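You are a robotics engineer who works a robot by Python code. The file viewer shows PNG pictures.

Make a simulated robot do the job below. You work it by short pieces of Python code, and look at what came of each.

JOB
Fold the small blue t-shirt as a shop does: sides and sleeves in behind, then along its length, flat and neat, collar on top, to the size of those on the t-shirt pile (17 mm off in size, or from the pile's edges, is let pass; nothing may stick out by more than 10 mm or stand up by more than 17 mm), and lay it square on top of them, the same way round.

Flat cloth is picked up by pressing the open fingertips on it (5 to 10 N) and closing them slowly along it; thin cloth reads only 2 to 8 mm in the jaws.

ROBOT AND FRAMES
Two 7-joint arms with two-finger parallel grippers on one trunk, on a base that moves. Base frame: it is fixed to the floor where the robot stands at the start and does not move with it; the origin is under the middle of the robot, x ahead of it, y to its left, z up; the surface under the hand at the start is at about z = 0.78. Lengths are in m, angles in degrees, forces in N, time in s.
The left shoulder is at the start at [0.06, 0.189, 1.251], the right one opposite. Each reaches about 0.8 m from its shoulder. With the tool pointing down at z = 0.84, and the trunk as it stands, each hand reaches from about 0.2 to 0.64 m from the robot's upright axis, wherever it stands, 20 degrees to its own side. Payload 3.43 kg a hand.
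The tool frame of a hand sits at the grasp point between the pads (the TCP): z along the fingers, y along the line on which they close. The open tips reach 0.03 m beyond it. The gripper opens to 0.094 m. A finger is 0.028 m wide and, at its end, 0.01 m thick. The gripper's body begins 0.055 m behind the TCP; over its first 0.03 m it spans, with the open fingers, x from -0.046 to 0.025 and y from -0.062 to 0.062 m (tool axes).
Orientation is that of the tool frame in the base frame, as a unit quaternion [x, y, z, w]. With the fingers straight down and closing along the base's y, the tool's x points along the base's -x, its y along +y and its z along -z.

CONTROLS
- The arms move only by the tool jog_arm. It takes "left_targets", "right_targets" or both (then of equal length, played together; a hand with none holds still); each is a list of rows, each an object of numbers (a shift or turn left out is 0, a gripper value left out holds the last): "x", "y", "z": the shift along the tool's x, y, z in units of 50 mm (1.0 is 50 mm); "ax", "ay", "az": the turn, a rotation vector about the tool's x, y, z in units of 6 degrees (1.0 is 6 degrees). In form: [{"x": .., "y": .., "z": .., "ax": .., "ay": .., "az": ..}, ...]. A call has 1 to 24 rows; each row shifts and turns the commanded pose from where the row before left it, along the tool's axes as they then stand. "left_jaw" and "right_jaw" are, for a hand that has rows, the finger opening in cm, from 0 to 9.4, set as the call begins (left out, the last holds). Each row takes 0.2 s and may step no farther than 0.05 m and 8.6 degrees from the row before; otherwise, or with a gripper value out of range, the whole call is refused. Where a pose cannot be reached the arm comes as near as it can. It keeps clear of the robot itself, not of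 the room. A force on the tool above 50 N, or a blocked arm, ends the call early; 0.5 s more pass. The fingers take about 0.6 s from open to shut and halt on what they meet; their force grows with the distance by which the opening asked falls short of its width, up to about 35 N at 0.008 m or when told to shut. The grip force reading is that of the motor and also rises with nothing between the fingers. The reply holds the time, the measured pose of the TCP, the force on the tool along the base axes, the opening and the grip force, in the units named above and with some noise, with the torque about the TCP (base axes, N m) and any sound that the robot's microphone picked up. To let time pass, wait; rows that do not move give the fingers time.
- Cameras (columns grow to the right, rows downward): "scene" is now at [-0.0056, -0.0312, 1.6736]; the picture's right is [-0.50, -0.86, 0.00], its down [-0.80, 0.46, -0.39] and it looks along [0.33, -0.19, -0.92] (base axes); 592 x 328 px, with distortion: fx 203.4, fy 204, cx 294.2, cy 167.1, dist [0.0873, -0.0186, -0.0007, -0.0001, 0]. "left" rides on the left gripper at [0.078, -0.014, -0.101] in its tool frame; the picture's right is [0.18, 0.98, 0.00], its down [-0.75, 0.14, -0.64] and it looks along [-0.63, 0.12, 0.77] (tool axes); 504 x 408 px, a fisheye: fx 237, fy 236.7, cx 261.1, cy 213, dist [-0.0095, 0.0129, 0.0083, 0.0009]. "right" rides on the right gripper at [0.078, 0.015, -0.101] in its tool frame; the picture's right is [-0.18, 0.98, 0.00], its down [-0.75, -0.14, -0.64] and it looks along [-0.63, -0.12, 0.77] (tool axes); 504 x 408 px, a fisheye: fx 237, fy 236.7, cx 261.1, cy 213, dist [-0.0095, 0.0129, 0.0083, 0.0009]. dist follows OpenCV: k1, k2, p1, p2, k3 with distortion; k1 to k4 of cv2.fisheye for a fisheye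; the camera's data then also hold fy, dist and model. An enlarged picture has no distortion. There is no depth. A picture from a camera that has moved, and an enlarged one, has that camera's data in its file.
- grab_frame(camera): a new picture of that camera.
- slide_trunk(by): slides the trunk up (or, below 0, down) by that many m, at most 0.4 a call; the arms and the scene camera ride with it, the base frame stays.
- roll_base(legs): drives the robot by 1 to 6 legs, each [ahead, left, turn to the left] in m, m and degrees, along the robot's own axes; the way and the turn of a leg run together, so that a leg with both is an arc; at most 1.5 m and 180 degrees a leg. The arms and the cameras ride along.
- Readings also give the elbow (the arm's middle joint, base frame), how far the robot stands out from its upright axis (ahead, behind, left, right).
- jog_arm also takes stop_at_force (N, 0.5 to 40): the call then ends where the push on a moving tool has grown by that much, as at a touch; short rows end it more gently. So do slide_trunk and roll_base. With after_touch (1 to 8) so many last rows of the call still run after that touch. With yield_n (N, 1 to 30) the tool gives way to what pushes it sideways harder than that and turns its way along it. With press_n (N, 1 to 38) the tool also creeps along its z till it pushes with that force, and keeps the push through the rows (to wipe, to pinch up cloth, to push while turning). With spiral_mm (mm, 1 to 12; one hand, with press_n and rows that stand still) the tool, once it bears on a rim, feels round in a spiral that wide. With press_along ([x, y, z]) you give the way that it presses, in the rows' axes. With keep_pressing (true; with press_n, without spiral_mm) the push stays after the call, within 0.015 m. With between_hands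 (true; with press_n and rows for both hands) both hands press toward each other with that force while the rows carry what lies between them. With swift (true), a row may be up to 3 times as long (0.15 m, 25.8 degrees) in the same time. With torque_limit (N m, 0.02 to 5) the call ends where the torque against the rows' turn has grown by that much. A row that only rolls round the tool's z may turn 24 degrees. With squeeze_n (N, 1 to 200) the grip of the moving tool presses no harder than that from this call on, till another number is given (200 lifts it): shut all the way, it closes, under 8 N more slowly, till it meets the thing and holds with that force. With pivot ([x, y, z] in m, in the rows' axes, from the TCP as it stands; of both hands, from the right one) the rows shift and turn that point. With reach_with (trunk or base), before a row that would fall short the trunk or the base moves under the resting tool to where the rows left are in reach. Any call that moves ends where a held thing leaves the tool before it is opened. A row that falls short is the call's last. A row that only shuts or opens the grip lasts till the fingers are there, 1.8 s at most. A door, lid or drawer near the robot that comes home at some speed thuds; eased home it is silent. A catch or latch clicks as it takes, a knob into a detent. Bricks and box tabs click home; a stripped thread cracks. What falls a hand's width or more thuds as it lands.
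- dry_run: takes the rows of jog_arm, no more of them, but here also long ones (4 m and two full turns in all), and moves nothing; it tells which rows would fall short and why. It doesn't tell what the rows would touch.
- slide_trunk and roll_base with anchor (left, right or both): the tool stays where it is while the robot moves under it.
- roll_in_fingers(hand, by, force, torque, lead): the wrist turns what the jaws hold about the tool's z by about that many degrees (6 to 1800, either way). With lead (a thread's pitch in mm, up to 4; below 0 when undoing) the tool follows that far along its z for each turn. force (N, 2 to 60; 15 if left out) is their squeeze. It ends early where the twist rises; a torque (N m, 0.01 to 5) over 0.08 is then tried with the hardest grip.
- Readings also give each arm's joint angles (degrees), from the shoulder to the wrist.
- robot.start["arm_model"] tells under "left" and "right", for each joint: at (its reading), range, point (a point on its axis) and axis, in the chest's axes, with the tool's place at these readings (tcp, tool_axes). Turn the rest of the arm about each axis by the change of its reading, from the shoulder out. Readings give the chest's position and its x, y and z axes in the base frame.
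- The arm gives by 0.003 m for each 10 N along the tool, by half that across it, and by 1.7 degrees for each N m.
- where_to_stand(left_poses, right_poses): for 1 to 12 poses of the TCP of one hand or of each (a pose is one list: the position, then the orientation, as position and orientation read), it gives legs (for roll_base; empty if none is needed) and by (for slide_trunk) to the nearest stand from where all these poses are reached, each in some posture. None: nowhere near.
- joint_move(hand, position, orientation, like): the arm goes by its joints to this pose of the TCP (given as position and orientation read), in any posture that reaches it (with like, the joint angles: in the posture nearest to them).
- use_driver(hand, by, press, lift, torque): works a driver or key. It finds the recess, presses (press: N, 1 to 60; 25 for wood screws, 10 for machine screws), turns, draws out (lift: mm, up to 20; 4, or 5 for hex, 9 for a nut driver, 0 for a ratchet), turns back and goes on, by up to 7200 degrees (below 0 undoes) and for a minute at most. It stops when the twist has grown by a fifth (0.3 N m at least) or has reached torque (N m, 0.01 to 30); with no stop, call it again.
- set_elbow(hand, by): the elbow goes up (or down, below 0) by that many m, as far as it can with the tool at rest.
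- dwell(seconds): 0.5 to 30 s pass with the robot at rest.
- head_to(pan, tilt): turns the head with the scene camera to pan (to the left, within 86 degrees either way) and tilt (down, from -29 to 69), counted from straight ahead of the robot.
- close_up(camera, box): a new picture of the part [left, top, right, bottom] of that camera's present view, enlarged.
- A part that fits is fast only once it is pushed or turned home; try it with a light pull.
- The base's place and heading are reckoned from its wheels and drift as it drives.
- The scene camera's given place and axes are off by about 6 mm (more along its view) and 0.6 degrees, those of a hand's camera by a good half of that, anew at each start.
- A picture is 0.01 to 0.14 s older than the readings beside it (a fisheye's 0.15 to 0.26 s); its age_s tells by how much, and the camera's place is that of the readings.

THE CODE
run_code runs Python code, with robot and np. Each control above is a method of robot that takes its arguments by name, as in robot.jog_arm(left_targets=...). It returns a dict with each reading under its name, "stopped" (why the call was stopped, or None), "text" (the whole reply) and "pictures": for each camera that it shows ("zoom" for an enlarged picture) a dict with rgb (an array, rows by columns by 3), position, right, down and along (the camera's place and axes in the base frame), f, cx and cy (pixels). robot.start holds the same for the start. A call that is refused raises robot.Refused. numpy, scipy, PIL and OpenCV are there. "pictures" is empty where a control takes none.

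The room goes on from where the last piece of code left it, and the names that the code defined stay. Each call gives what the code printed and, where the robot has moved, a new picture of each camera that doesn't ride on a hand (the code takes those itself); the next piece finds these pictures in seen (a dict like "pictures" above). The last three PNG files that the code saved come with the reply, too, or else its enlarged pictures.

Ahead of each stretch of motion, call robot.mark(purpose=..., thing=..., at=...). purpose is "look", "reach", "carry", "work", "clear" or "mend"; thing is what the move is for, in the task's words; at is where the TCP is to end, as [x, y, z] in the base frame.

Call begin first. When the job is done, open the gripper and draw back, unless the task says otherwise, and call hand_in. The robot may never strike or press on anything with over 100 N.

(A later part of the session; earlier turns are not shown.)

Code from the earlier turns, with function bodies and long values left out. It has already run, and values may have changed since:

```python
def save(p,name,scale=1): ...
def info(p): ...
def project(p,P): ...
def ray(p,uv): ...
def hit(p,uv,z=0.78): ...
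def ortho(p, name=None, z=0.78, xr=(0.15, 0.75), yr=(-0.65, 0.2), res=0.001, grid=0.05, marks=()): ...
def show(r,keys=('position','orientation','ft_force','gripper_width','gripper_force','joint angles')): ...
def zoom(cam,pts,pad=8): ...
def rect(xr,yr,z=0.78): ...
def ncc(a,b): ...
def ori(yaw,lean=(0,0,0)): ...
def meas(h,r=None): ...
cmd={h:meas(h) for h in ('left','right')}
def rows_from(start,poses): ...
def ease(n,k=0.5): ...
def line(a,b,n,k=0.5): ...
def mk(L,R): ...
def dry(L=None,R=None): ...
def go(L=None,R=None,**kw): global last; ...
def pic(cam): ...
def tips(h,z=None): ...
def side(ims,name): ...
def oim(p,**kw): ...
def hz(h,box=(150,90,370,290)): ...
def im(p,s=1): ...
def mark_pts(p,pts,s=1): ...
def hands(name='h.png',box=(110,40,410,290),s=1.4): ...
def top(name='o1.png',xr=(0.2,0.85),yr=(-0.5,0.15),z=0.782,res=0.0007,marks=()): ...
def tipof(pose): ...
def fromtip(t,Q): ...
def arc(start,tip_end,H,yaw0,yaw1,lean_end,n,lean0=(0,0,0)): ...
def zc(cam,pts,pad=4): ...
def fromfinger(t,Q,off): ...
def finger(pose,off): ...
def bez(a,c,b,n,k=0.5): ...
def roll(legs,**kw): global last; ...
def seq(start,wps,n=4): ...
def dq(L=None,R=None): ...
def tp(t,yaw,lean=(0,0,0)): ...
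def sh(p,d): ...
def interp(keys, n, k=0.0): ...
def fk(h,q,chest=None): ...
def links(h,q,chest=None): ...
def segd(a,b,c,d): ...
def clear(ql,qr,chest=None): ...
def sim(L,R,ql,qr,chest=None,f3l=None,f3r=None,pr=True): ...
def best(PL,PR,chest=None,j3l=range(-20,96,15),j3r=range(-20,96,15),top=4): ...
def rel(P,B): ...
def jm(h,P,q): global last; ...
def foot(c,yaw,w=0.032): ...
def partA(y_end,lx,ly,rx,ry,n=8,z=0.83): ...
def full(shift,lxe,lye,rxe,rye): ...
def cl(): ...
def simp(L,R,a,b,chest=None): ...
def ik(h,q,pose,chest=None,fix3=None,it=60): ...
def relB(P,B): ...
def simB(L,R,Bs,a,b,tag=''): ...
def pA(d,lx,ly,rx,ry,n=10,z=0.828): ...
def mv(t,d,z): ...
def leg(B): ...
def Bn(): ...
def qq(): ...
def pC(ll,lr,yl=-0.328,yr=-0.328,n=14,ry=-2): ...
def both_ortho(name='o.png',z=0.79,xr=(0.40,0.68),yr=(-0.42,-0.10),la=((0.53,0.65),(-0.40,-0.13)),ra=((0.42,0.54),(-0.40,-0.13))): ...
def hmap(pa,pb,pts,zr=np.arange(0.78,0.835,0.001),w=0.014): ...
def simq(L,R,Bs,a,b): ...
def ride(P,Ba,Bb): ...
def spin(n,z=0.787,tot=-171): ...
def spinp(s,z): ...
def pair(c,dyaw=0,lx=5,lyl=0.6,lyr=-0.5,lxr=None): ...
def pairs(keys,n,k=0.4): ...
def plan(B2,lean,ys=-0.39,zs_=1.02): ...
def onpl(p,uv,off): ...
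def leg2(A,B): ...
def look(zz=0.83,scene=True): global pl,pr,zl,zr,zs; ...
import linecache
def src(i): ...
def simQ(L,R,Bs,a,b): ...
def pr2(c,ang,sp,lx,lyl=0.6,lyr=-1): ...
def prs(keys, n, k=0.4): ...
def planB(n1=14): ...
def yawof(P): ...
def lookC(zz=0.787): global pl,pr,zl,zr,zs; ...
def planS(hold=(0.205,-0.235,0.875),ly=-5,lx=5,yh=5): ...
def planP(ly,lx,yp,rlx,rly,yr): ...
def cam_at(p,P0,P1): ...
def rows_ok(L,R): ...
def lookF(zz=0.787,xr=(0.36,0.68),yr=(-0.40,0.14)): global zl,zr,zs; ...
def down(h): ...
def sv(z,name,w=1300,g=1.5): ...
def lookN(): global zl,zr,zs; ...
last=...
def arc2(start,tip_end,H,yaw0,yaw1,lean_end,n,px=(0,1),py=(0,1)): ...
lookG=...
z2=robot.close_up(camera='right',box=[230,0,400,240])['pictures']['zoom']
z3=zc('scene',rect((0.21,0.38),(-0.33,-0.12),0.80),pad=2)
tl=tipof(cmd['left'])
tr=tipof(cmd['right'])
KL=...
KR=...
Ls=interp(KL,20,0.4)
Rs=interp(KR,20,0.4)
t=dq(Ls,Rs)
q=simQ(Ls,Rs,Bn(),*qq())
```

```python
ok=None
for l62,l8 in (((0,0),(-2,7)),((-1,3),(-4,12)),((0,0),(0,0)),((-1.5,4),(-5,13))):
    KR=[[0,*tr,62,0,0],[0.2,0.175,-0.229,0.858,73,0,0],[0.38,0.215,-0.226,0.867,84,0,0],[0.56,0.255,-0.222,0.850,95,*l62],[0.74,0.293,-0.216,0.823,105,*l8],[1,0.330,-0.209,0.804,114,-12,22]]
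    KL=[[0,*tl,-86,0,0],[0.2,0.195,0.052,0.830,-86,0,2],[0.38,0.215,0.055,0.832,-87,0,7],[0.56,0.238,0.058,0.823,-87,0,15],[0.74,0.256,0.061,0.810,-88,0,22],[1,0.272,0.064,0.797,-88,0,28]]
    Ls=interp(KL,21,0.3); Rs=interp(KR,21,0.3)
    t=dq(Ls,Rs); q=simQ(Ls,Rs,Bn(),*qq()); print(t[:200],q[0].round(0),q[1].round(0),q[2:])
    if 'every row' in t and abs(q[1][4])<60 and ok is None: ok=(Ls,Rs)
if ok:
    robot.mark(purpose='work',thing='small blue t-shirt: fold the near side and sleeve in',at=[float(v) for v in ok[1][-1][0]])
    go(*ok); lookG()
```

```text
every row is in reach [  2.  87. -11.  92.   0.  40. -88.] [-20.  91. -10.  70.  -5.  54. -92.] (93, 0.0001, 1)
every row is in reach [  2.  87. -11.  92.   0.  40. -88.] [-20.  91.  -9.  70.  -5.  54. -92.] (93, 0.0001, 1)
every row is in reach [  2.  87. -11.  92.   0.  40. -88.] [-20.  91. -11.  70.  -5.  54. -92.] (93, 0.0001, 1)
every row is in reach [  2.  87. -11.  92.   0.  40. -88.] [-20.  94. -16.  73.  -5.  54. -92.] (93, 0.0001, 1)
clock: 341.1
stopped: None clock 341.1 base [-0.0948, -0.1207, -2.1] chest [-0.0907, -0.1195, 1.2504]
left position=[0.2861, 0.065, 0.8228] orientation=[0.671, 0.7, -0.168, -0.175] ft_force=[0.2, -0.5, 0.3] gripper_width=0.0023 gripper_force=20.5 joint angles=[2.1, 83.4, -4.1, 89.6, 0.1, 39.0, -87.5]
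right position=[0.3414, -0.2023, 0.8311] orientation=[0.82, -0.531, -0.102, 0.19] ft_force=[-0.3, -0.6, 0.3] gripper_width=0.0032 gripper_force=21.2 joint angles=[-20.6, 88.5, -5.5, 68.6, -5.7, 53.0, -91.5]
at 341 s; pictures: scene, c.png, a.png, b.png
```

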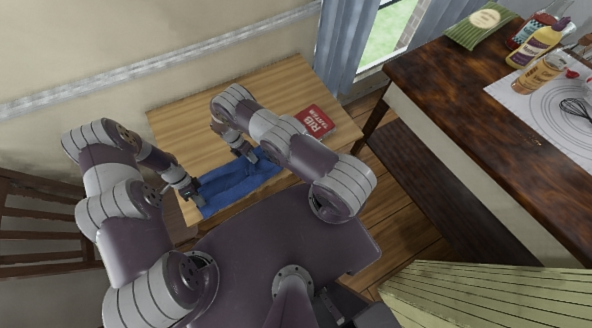

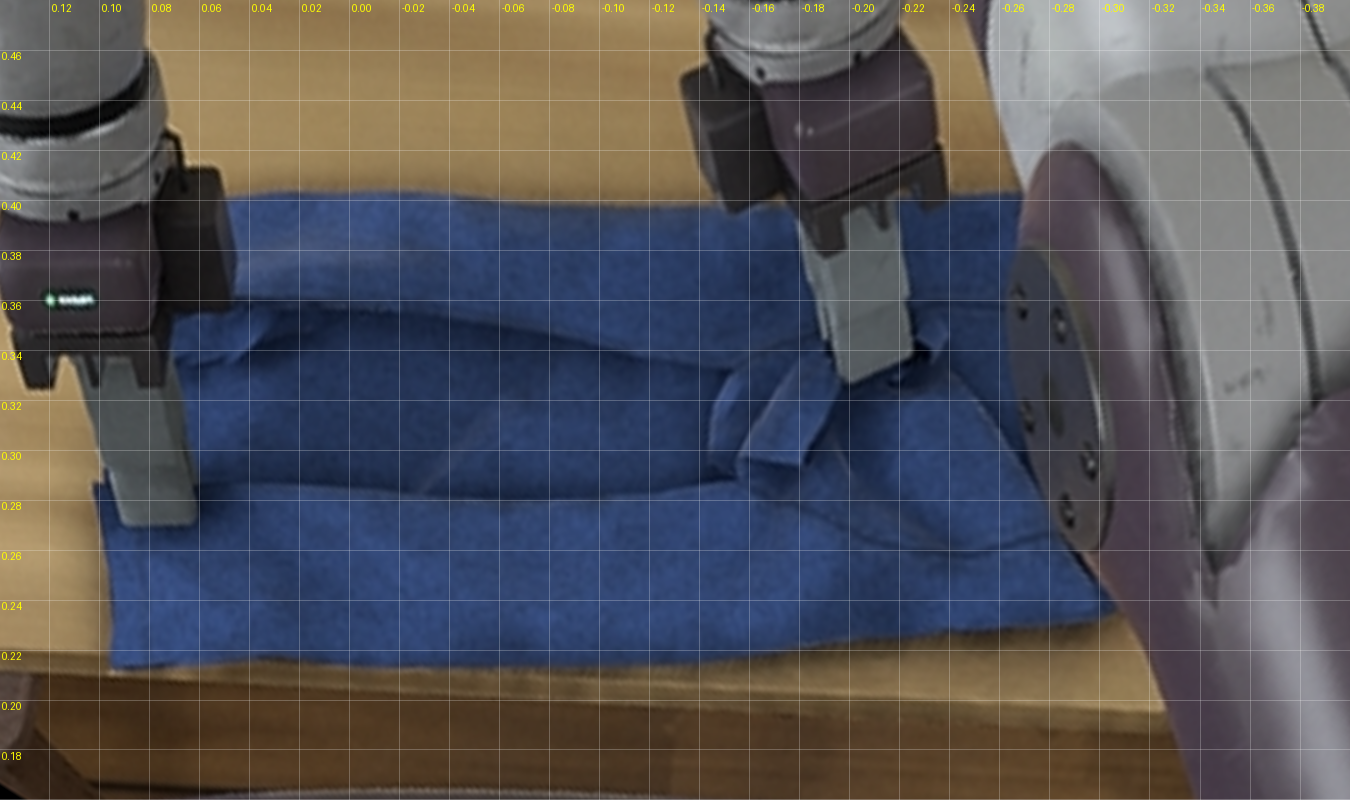

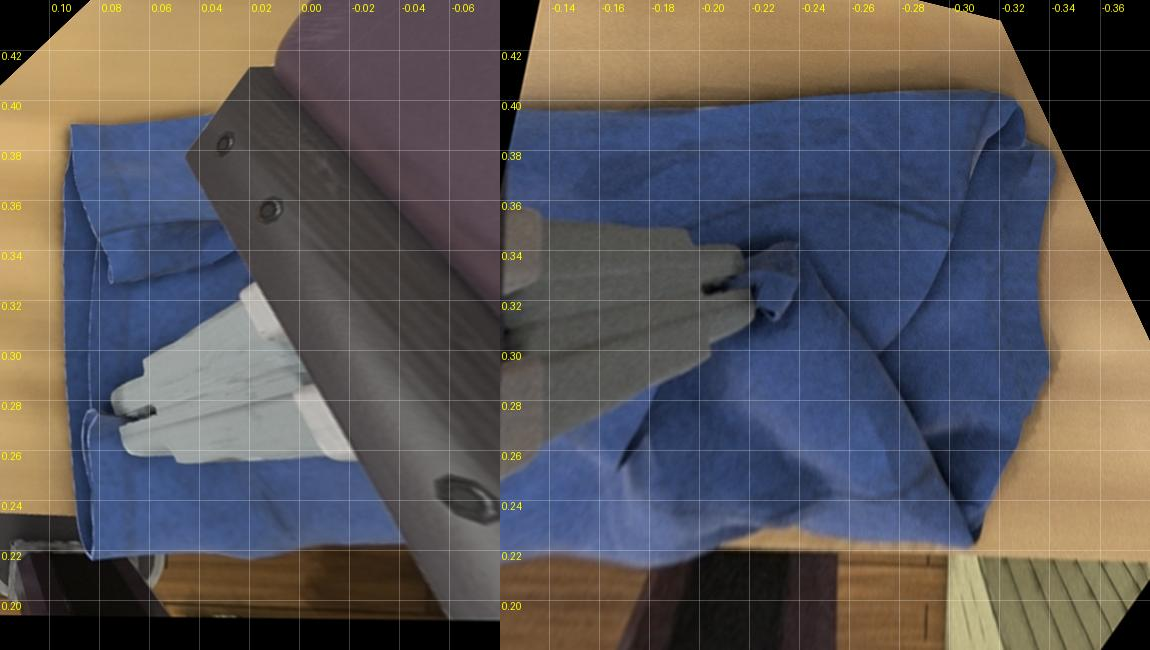

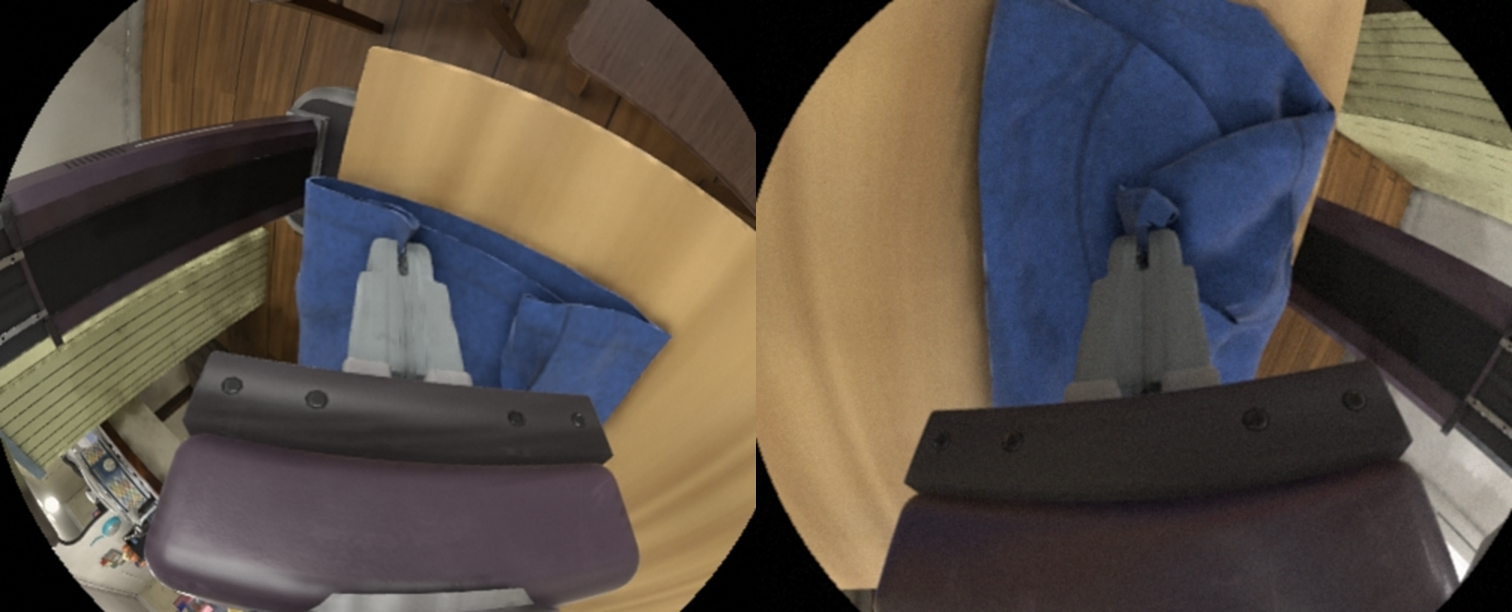

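```python
for h in cmd: cmd[h]=meas(h)
print(finger(cmd['right'],0.007),finger(cmd['right'],-0.007),finger(cmd['left'],0.007),finger(cmd['left'],-0.007))
d=np.array([0.913,0.407,0]); 
fr=finger(cmd['right'],0.0065); fl=finger(cmd['left'],-0.006)   # trailing (near) fingers
def RP(s,z,t,w): 
    p=fr+d*s; p[2]=z; return fromfinger(p,ori(114,(-0.407*t,0.913*t,0)),w/2+0.005)
def LP(s,z,t,w):
    p=fl+np.array([1,0,0])*s; p[2]=z; return fromfinger(p,ori(-88,(0,t,0)),-(w/2+0.005))
R1=[RP(0,0.807,22,0.010),RP(0,0.807,17,0.018),RP(0,0.806,11,0.022),RP(0.001,0.804,5,0.022),RP(0.003,0.802,-1,0.022)]
L1=[LP(0,0.800,23,0.010),LP(0,0.799,17,0.018),LP(0,0.798,11,0.022),LP(0.001,0.796,5,0.022),LP(0.003,0.794,-1,0.022)]
R1+=[RP(0.011,0.8005,-5,0.022),RP(0.021,0.800,-7,0.022),RP(0.031,0.800,-7,0.022),RP(0.040,0.801,-7,0.022),RP(0.046,0.808,-6,0.022),RP(0.048,0.825,-4,0.022),RP(0.047,0.848,-2,0.022),RP(0.045,0.862,0,0.022)]
L1+=[LP(0.008,0.793,-3,0.022),LP(0.014,0.793,-4,0.022),LP(0.020,0.793,-4,0.022),LP(0.025,0.796,-4,0.022),LP(0.028,0.805,-3,0.022),LP(0.030,0.825,-2,0.022),LP(0.030,0.848,-1,0.022),LP(0.030,0.862,0,0.022)]
t=dq(L1,R1); q=simQ(L1,R1,Bn(),*qq()); print(t[:200],q[0].round(0),q[1].round(0),q[2:])
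```

```text
[ 0.32451824 -0.210944    0.80682476] [ 0.33615729 -0.20584202  0.8009509 ] [0.27814328 0.06528488 0.79304081] [0.26580365 0.0646941  0.7996275 ]
every row is in reach [  2.  62.   1. 116.  -1.   1. -87.] [-19.  69.  -2.  92.   0.  21. -98.] (142, 0.0001, 6)
at 341 s; pictures: scene
```

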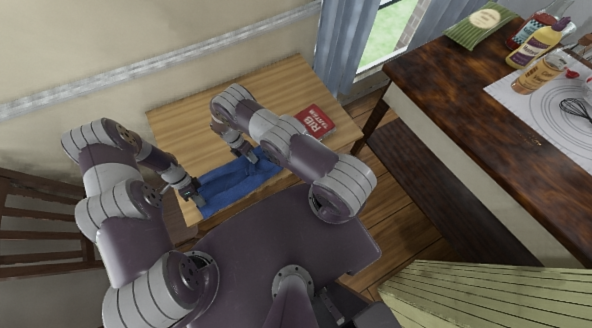

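```python
robot.mark(purpose='clear',thing='small blue t-shirt: near side and sleeve',at=[float(v) for v in R1[-1][0]])
go(L1,R1,left_jaw=2.2,right_jaw=2.2,squeeze_n=200)
lookG()
```

```text
clock: 344.4
stopped: None clock 344.4 base [-0.0948, -0.1207, -2.1] chest [-0.0912, -0.1196, 1.2503]
left position=[0.3119, 0.0648, 0.8921] orientation=[0.695, 0.719, 0.002, 0.002] ft_force=[0.4, -0.6, -0.2] gripper_width=0.0223 gripper_force=0.0 joint angles=[2.0, 59.9, 4.2, 114.9, -2.3, 0.6, -85.5]
right position=[0.3808, -0.1858, 0.8914] orientation=[0.838, -0.545, -0.001, 0.002] ft_force=[0.3, -0.5, -0.4] gripper_width=0.0223 gripper_force=0.1 joint angles=[-18.9, 67.7, 1.0, 89.6, 0.0, 21.9, -97.2]
at 344 s; pictures: scene, c.png, a.png, b.png
```

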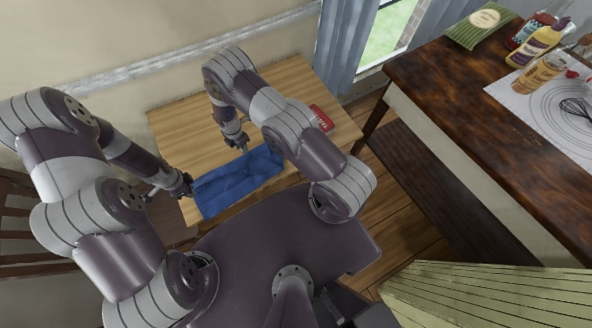

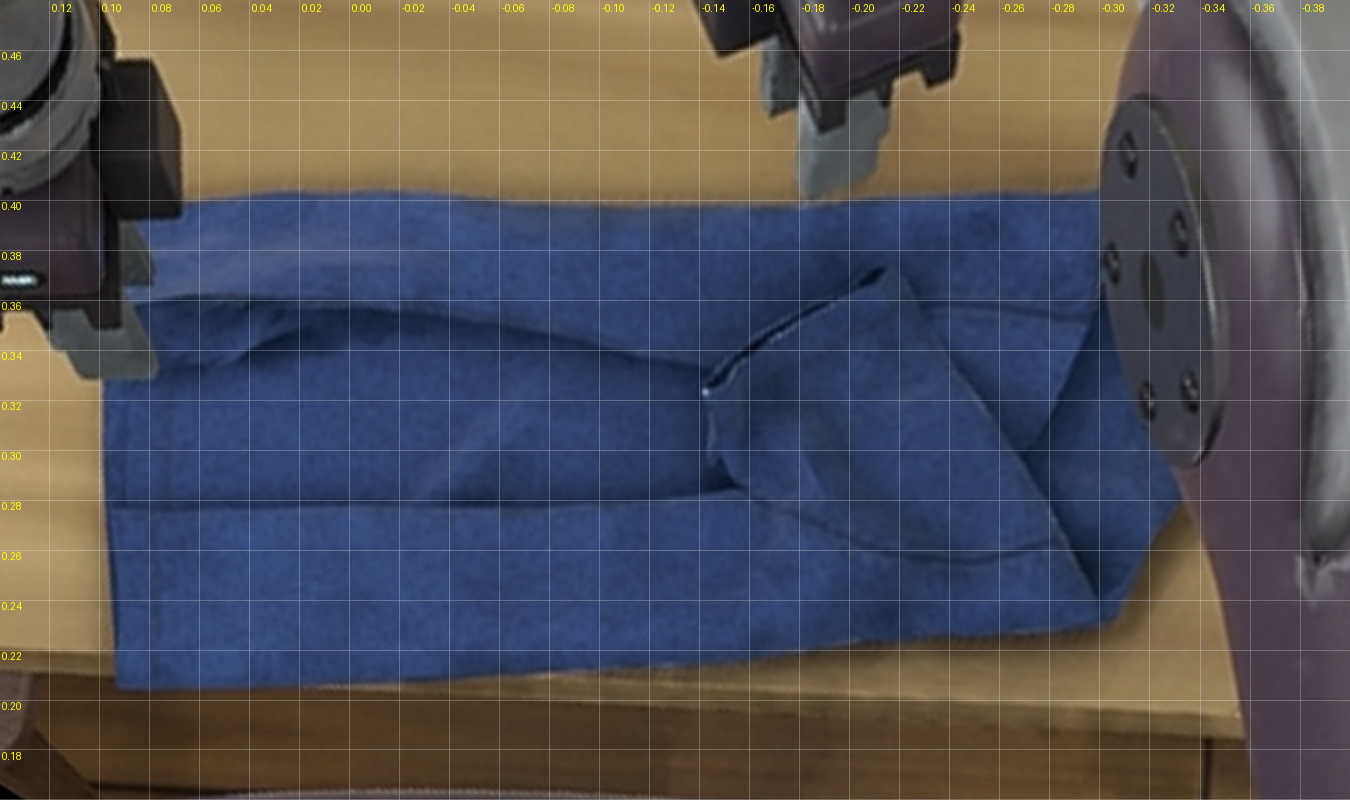

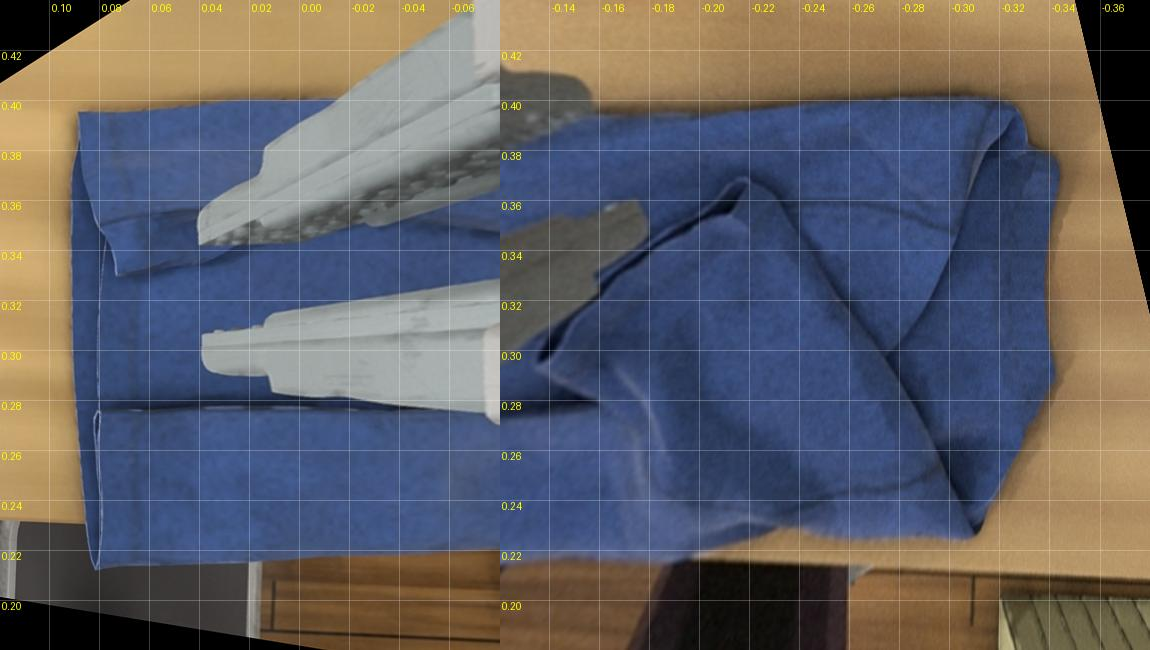

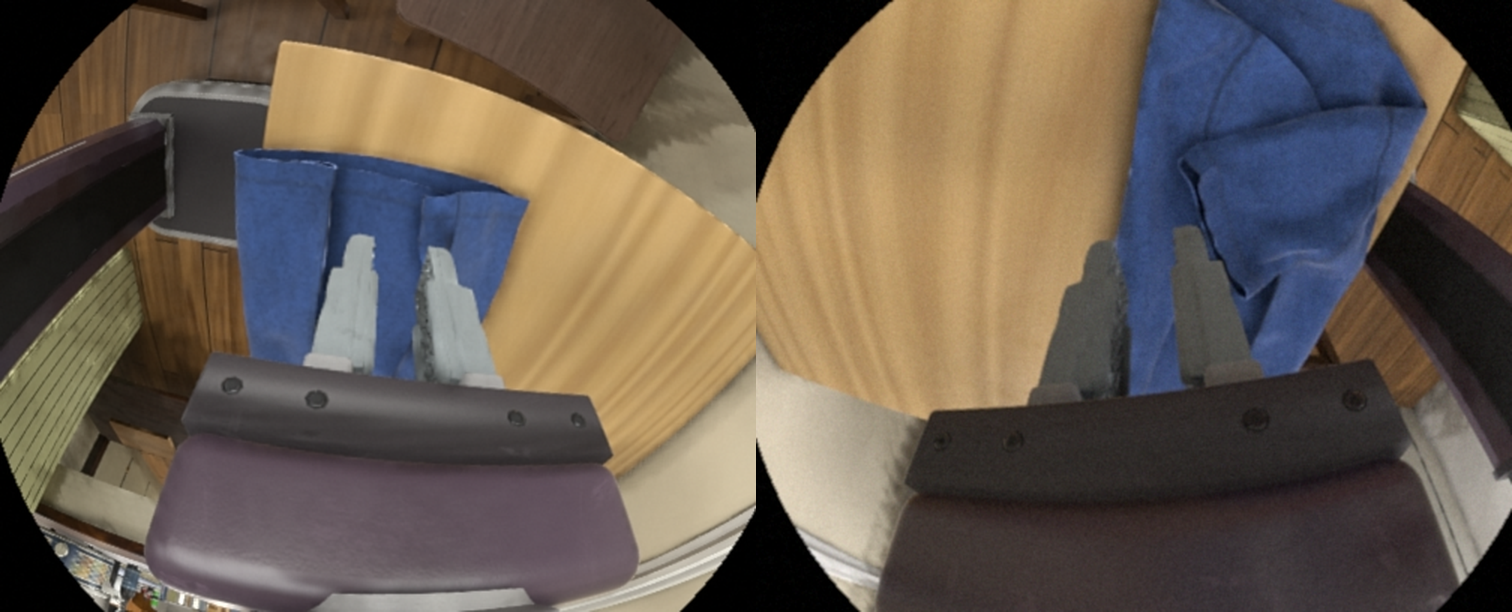

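```python
for h in cmd: cmd[h]=meas(h)
G=tp([0.349,0.064,0.7905],-88)
Ls=bez(cmd['left'],[0.348,0.064,0.87],G,7)+[G]
t=dq(Ls,None); print(t, simQ(Ls,[cmd['right']]*8,Bn(),*qq())[0].round(0))
robot.mark(purpose='mend',thing='small blue t-shirt: far side seam at the hem',at=[float(v) for v in G[0]])
if 'every row' in t:
    go(Ls,None,left_jaw=2.6)
    z1=robot.close_up(camera='left',box=[170,70,370,250])['pictures']['zoom']; sv(z1,'a.png',1000,1.4)
```

```text
every row is in reach [  2.  76.   2.  98.  -0.   5. -87.]
clock: 346.3
stopped: None clock 346.3 base [-0.0948, -0.1207, -2.1] chest [-0.0911, -0.1196, 1.2504]
left position=[0.3488, 0.0639, 0.8205] orientation=[0.695, 0.719, -0.002, -0.001] ft_force=[0.2, 0.1, 0.8] gripper_width=0.0264 gripper_force=0.1 joint angles=[1.9, 74.7, 2.7, 97.6, 0.6, 5.2, -88.3]
right position=[0.3803, -0.1855, 0.8915] orientation=[0.838, -0.545, -0.001, 0.002] ft_force=[0.2, -0.3, -0.2] gripper_width=0.0223 gripper_force=0.2 joint angles=[-19.0, 67.6, 1.0, 89.8, 0.0, 21.8, -97.2]
at 346 s; pictures: scene, a.png
```

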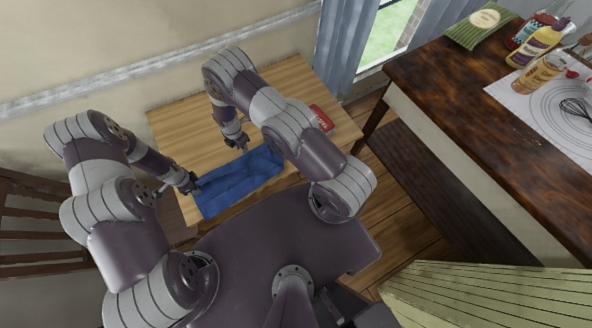

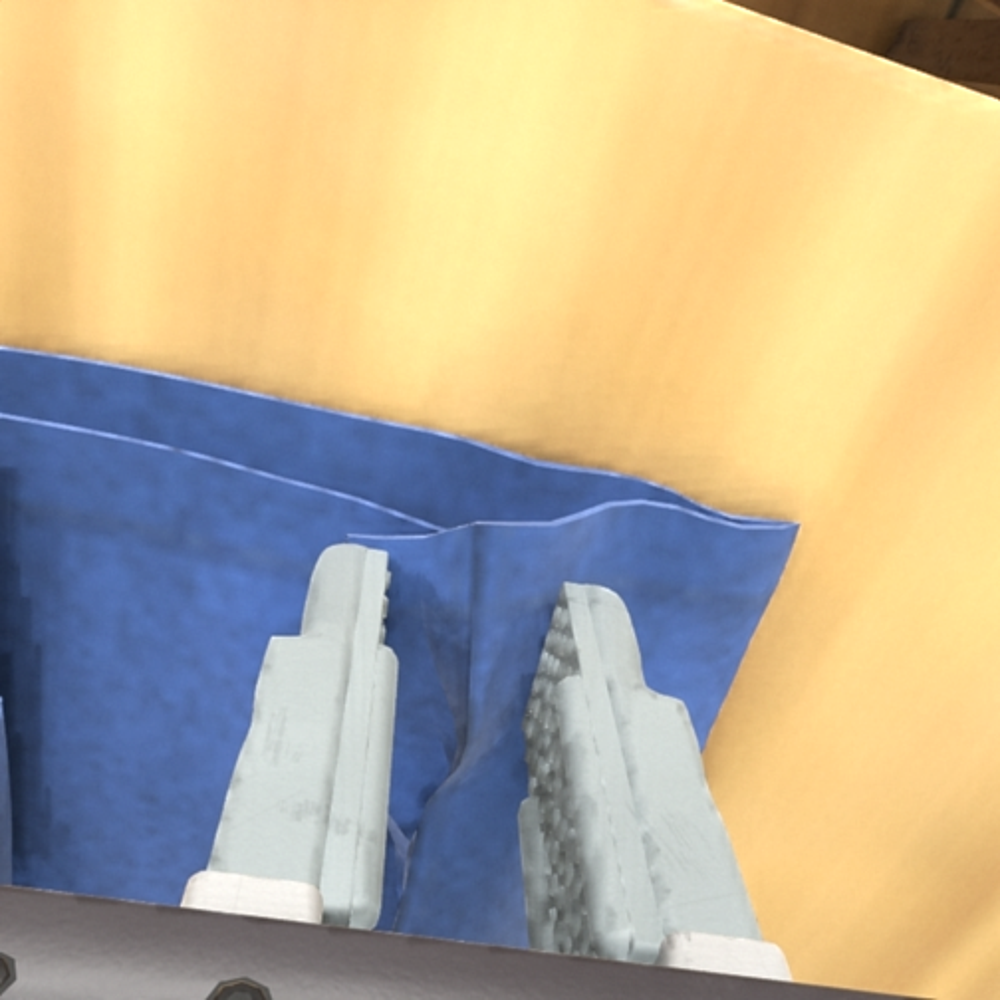

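```python
cmd['left']=meas('left')
G=sh(cmd['left'],[0,0,-0.001])
go([G]*6,None,left_jaw=0,squeeze_n=7)
if 0.0012<last['left_gripper_width']<0.004:
    t0=tipof(G)
    Ls=interp([[0,*t0,-88,0,0],[0.4,0.345,0.066,0.802,-88,0,0],[1,0.333,0.068,0.797,-88,0,0]],5,0.3)
    go(Ls,None,squeeze_n=15)
z1=robot.close_up(camera='left',box=[130,50,370,270])['pictures']['zoom']; sv(z1,'b.png',900,1.4)
zl=zc('left',rect((0.2,0.41),(0.0,0.10))); zs=zc('scene',rect((0.18,0.46),(-0.40,0.13)))
side([oim(zl,z=0.79,xr=(0.18,0.44),yr=(-0.08,0.12),res=0.0004,grid=0.02),oim(zs,z=0.79,xr=(0.18,0.44),yr=(-0.30,0.12),res=0.0004,grid=0.02)],'a.png')
```

```text
clock: 348.9
stopped: None clock 348.9 base [-0.0948, -0.1207, -2.1] chest [-0.0912, -0.1197, 1.2504]
left position=[0.3495, 0.064, 0.8199] orientation=[0.695, 0.719, -0.001, -0.003] ft_force=[0.2, -0.4, 2.0] gripper_width=0.0052 gripper_force=8.9 joint angles=[1.8, 74.9, 2.7, 97.3, -2.2, 5.4, -85.3]
right position=[0.3804, -0.1855, 0.8915] orientation=[0.838, -0.545, -0.002, 0.002] ft_force=[0.2, -0.4, -0.5] gripper_width=0.0223 gripper_force=0.2 joint angles=[-18.9, 67.6, 1.0, 89.8, 0.0, 21.8, -97.2]
at 349 s; pictures: scene, b.png, a.png
```

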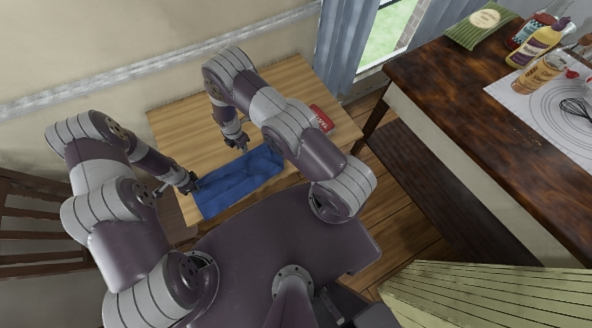

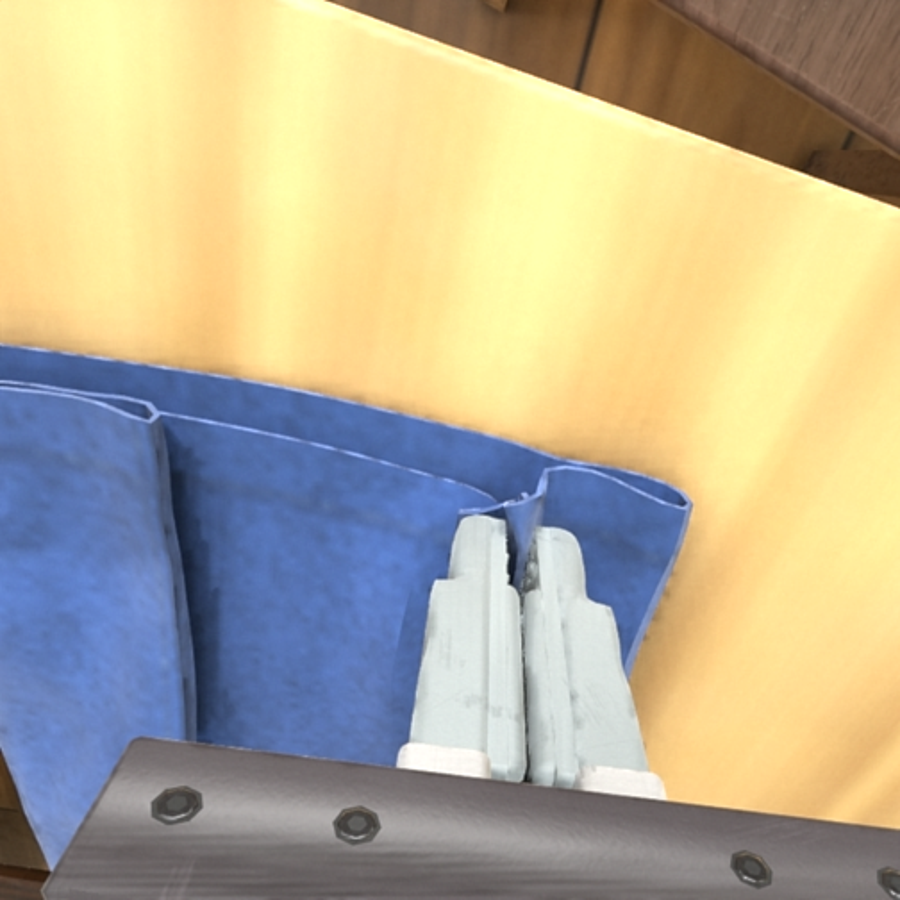

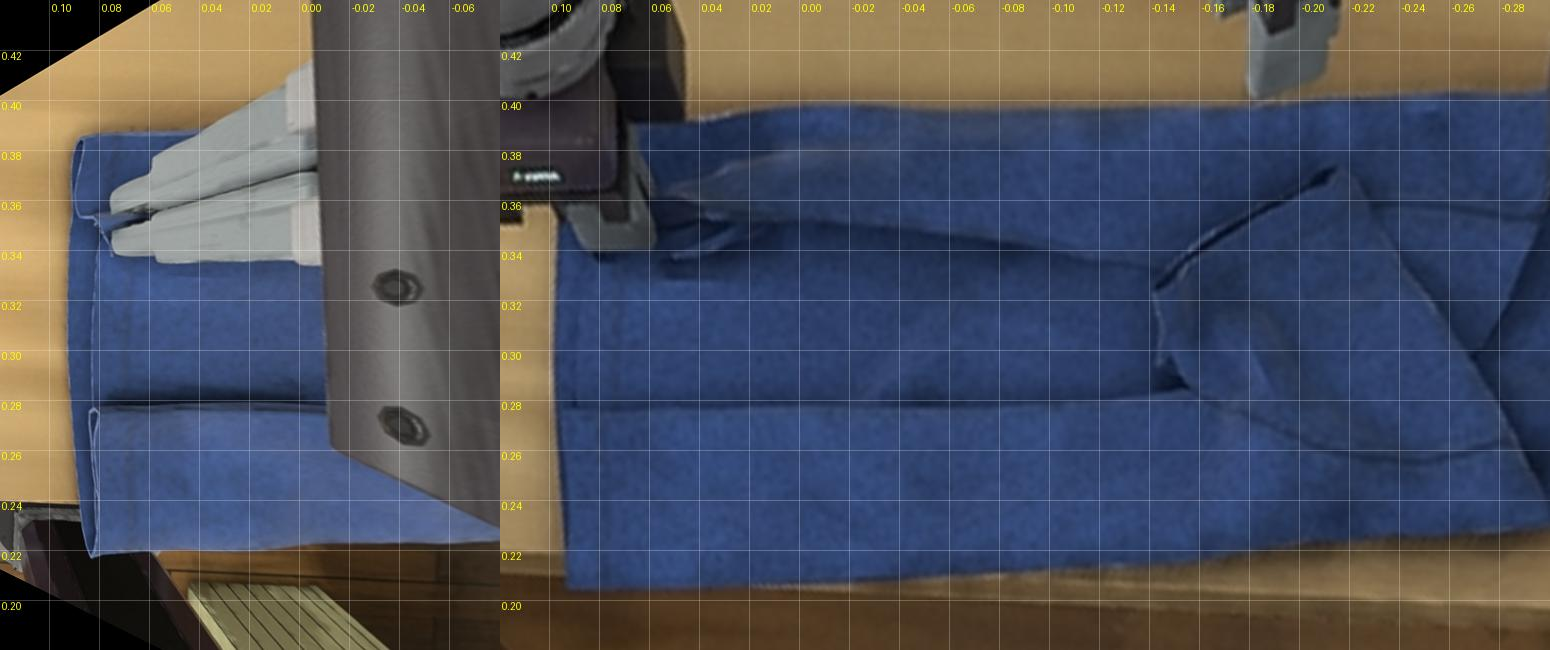

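```python
t0=tipof(cmd['left'])
Ls=interp([[0,*t0,-88,0,0],[0.4,0.344,0.066,0.802,-88,0,0],[1,0.331,0.069,0.797,-88,0,0]],5,0.3)
print(dq(Ls,None))
go(Ls,None,squeeze_n=15)
z1=robot.close_up(camera='left',box=[130,50,370,270])['pictures']['zoom']; sv(z1,'b.png',900,1.4)
zl=zc('left',rect((0.2,0.41),(0.0,0.10))); zs=zc('scene',rect((0.18,0.46),(-0.40,0.13)))
side([oim(zl,z=0.79,xr=(0.18,0.44),yr=(-0.08,0.12),res=0.0004,grid=0.02),oim(zs,z=0.79,xr=(0.18,0.44),yr=(-0.30,0.12),res=0.0004,grid=0.02)],'a.png')
```

```text
every row is in reach
clock: 350.2
stopped: None clock 350.2 base [-0.0947, -0.1207, -2.1] chest [-0.0911, -0.1196, 1.2504]
left position=[0.3314, 0.0688, 0.8269] orientation=[0.695, 0.719, -0.001, 0.001] ft_force=[0.4, -0.8, 0.5] gripper_width=0.0049 gripper_force=12.6 joint angles=[2.7, 72.0, 4.6, 101.9, 1.9, 1.3, -90.3]
right position=[0.3805, -0.1855, 0.8915] orientation=[0.838, -0.545, -0.002, 0.002] ft_force=[0.2, -0.3, -0.3] gripper_width=0.0223 gripper_force=0.1 joint angles=[-19.0, 67.6, 1.0, 89.8, 0.0, 21.8, -97.2]
at 350 s; pictures: scene, b.png, a.png
```

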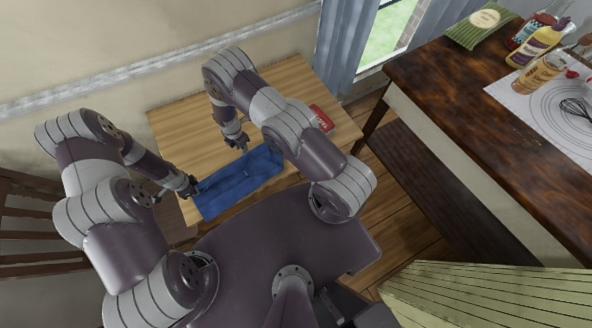

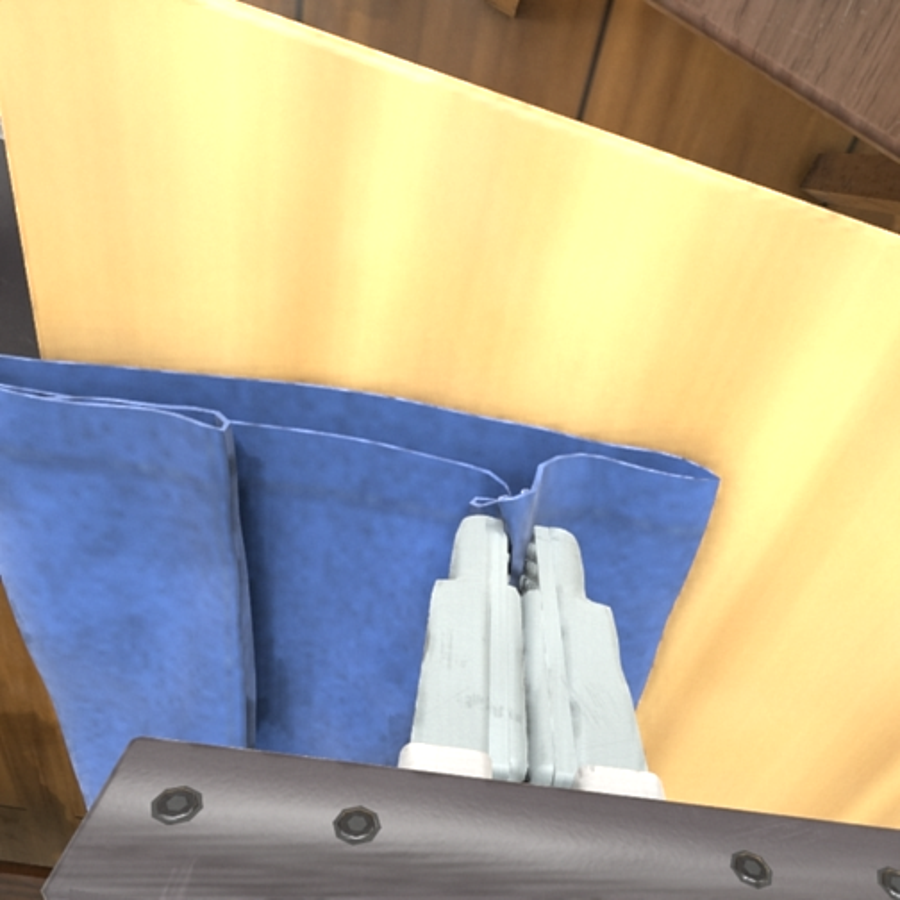

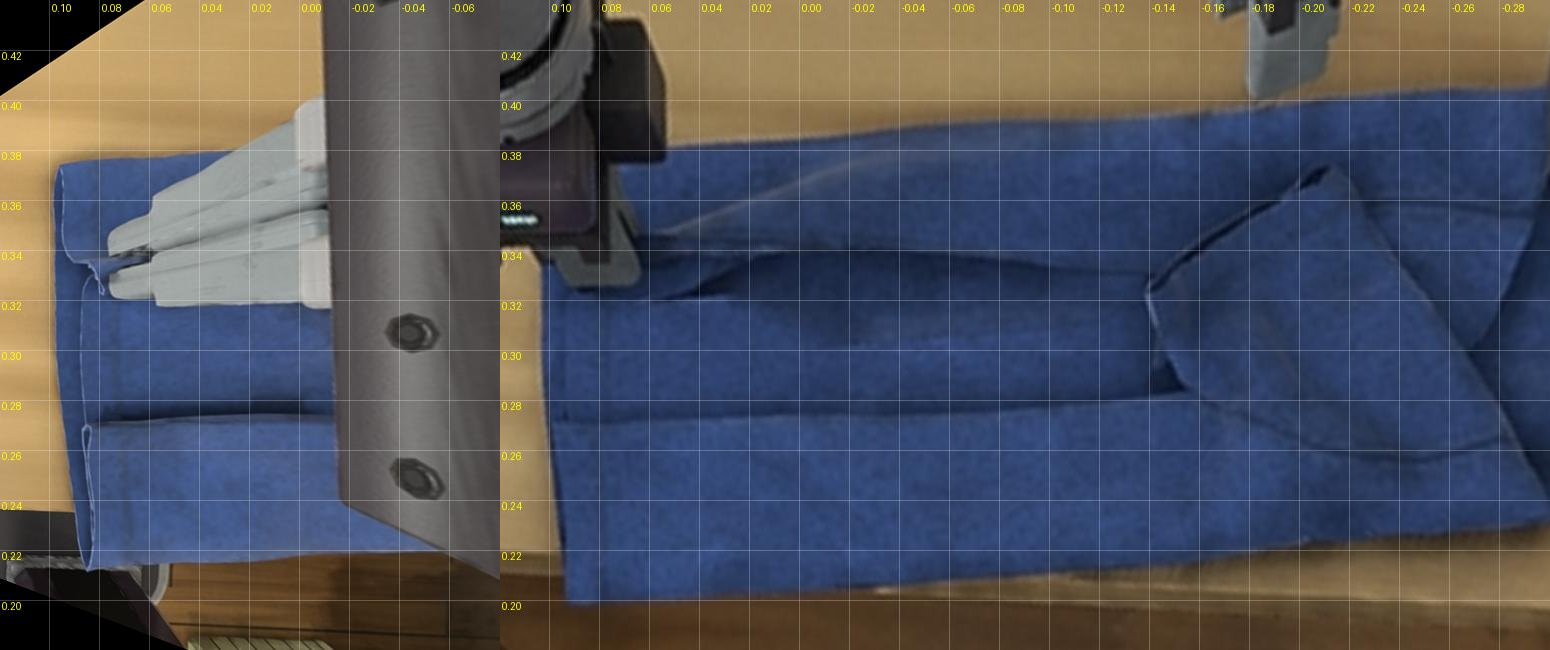

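```python
import io,contextlib
hits=[]
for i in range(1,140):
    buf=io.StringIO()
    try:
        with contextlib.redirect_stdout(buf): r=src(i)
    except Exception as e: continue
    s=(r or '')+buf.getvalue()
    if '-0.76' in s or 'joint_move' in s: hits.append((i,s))
print([h[0] for h in hits])
for i,s in hits[:-2][-5:]: print('-----',i); print(s[:2500])
```

```text
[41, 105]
at 350 s; pictures: none, as the robot has not moved
```

```python
keys=sorted(int(k[4:]) for k in linecache.cache if k.startswith('code') and k[4:].isdigit()); print(keys[0],keys[-1])
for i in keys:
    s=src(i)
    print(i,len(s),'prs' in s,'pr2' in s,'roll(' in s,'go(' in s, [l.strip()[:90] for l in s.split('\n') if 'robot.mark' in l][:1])
```

```text
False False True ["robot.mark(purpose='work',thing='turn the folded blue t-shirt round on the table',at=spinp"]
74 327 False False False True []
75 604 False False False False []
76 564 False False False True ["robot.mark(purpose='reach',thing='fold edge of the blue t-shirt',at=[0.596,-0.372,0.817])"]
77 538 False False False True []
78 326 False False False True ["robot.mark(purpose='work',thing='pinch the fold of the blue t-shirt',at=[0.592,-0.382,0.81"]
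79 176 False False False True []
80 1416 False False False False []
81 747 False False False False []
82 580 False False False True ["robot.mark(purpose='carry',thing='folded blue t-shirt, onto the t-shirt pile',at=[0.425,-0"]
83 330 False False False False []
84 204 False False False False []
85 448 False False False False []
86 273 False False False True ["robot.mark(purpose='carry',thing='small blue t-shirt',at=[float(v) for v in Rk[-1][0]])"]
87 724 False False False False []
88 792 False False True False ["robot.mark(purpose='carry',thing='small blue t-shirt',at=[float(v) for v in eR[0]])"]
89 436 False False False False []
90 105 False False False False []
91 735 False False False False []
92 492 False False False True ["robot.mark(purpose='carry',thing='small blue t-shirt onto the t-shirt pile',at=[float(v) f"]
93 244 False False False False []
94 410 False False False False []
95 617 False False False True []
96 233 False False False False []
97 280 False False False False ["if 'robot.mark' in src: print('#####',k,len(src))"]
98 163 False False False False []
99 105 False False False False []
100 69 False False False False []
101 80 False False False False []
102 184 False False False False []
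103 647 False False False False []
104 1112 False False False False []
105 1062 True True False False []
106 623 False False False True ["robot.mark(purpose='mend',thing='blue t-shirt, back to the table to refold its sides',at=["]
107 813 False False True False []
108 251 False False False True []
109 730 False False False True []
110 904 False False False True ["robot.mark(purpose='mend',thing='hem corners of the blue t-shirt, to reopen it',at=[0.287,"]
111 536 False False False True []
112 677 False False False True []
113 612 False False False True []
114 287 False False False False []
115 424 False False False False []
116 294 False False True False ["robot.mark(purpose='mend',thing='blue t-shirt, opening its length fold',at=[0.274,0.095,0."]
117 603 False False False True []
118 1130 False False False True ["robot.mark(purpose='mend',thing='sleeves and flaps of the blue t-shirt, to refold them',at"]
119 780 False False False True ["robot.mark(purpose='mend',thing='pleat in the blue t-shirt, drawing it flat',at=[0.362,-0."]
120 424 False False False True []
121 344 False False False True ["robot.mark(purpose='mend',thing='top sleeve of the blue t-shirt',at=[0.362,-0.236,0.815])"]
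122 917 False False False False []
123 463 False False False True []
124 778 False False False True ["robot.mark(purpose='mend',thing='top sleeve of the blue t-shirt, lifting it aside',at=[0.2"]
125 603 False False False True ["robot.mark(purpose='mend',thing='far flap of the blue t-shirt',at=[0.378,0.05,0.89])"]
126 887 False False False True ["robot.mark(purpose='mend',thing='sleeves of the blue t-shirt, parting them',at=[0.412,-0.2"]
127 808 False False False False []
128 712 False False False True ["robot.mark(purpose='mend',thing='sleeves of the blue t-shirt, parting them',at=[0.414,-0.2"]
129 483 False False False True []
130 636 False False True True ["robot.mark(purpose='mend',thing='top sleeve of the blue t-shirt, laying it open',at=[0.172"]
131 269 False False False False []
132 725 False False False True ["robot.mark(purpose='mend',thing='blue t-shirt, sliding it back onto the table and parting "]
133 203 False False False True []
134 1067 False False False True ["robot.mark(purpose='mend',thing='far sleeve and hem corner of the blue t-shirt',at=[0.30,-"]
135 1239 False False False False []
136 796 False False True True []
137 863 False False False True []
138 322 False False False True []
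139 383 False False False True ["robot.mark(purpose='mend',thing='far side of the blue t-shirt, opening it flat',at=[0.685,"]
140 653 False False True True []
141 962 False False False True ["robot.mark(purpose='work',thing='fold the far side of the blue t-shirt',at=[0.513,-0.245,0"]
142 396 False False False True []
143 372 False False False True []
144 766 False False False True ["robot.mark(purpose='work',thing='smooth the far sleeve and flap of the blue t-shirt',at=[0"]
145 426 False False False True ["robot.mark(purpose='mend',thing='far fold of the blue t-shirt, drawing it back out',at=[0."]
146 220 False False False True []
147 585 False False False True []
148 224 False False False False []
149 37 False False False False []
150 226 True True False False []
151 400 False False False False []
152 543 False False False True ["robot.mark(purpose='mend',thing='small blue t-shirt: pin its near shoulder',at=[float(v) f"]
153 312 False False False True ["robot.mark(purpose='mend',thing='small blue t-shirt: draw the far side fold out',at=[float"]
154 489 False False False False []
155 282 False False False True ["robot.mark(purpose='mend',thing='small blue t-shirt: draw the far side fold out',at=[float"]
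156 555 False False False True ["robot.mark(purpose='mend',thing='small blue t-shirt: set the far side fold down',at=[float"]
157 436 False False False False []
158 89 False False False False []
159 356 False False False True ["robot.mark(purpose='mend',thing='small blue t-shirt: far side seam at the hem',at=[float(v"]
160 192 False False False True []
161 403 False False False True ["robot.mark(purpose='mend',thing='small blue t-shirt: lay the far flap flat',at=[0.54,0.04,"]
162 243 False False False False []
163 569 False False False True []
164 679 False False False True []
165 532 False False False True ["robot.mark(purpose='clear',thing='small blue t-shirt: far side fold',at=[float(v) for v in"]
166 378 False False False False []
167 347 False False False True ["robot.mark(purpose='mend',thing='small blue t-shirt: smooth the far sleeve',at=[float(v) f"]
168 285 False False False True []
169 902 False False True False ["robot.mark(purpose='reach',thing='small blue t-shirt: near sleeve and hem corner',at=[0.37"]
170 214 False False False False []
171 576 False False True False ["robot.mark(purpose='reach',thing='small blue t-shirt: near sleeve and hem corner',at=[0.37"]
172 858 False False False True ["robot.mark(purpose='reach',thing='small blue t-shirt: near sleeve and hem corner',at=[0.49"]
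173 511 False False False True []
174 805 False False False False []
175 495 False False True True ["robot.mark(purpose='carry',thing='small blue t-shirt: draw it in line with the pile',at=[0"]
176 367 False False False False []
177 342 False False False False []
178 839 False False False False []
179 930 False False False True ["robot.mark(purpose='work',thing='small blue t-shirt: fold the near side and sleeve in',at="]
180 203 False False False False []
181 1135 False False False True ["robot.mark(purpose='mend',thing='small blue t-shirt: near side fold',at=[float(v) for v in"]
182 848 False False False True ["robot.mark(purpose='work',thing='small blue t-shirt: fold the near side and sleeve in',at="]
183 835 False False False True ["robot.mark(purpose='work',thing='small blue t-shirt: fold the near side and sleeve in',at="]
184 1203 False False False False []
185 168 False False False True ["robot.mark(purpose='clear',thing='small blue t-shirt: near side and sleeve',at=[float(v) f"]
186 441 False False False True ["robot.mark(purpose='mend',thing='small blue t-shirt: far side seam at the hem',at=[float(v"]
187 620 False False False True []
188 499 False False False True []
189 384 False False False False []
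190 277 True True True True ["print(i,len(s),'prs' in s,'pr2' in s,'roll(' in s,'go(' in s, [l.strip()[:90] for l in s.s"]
at 350 s; pictures: none, as the robot has not moved
```

```python
for h in cmd: cmd[h]=meas(h)
Bc=Bn(); Lup=tp([0.328,0.067,0.87],-100); Rup=cmd['right']
a0,b0=qq(); a0,b0,*_=simQ(line(cmd['left'],Lup,5),[Rup]*5,Bc,a0,b0)
def trial(Bp,Be,ln_end=0,verbose=True):
    Bp=np.array([*Bp,Bc[3]]); Be=np.array([*Be,Bc[3]])
    L0=ride(Lup,Bc,Bp); R0r=ride(Rup,Bc,Bp)
    hl,hr=pr2([0.316,-0.305,0.83],4,0.14,5); gl,gr=pr2([0.316,-0.305,0.782],4,0.14,5)
    out=[]
    a,b,*r=simQ(line(L0,hl,14)+line(hl,gl,3),line(R0r,hr,14)+line(hr,gr,3),Bp,a0,b0); out.append(('pinch',a.round(),b.round(),r))
    d=Be[:2]-Bp[:2]
    L,R=prs([[0,0.316,-0.305,0.782,4,0.14,5],[0.4,0.318,-0.315,0.84,5,0.14,5],[1,0.378-d[0],-0.79-d[1],0.93,6,0.14,5]],8,0)
    a,b,*r=simQ(L,R,Bp,a,b); out.append(('lift',a.round(),b.round(),r,(0.378-d[0],-0.79-d[1])))
    L,R=prs([[0,0.378,-0.79,0.93,6,0.14,5],[0.45,0.362,-0.63,0.92,6,0.14,ln_end/2],[0.9,0.343,-0.445,0.84,6,0.14,ln_end],[1,0.34,-0.41,0.86,6,0.14,ln_end]],16,0)
    a,b,*r=simQ(L,R,Be,a,b); out.append(('back',a.round(),b.round(),r))
    print(Bp[:3],Be[:3],ln_end)
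    for o in out: print('   ',*o)
for hd in (-20,-28,-36,-44):
    trial([-0.10,-0.11,hd],[-0.075,-0.50,hd])
```

```text
[ -0.1   -0.11 -20.  ] [ -0.075  -0.5   -20.   ] 0
    pinch [ -25.  100.  -12.   51.   -4.   45. -128.] [-16.  63.  28.  85.  58.   6. -65.] [33, 0.0001, 9]
    lift [ -29.   84.   -7.   50.   -3.   55. -124.] [ -3.  58.  -5. 107.  14.  21. -36.] [25, 0.141, 0] (np.float64(0.353), np.float64(-0.4))
    back [  11.   58.   12.  101.    0.   10. -165.] [-59.  73.  -7.  91.  -1.  22.  34.] [-11, 0.1302, 0]
[ -0.1   -0.11 -28.  ] [ -0.075  -0.5   -28.   ] 0
    pinch [ -17.   92.   -8.   64.   -5.   36. -126.] [-24.  73.  11.  90.  40.   8. -48.] [27, 0.0001, 17]
    lift [ -21.   82.   -8.   54.   -3.   55. -123.] [-11.  59.  -3.  99.  12.  26. -33.] [28, 0.1314, 0] (np.float64(0.353), np.float64(-0.4))
    back [  21.   55.   17.  104.    0.    6. -167.] [-64.  74.  -5.  84.  -1.  27.  31.] [-4, 0.0282, 0]
[ -0.1   -0.11 -36.  ] [ -0.075  -0.5   -36.   ] 0
    pinch [  -9.   87.   -6.   73.   -6.   29. -125.] [-31.  78.   4.  86.  25.  12. -33.] [30, 0.0001, 20]
    lift [ -13.   78.   -7.   57.   -3.   55. -123.] [-19.  62.  -4.  91.  10.  32. -31.] [31, 0.0081, 0] (np.float64(0.353), np.float64(-0.4))
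    back [  32.   54.   16.  109.   -2.    2. -168.] [-70.  76.  -5.  77.  -1.  31.  28.] [3, 0.0001, 3]
[ -0.1   -0.11 -44.  ] [ -0.075  -0.5   -44.   ] 0
    pinch [  -0.   84.   -3.   81.   -8.   23. -124.] [-38.  81.   1.  80.  17.  18. -26.] [46, 0.0001, 22]
    lift [  -5.   77.  -13.   70.   -4.   50. -123.] [-27.  67.  -6.  83.   9.  37. -30.] [47, 0.0, 4] (np.float64(0.353), np.float64(-0.4))
    back [  44.   46.   29.  104.   -5.    1. -170.] [-75.  79.  -6.  72.  -1.  34.  26.] [-14, 0.0001, 1]
at 350 s; pictures: none, as the robot has not moved
```

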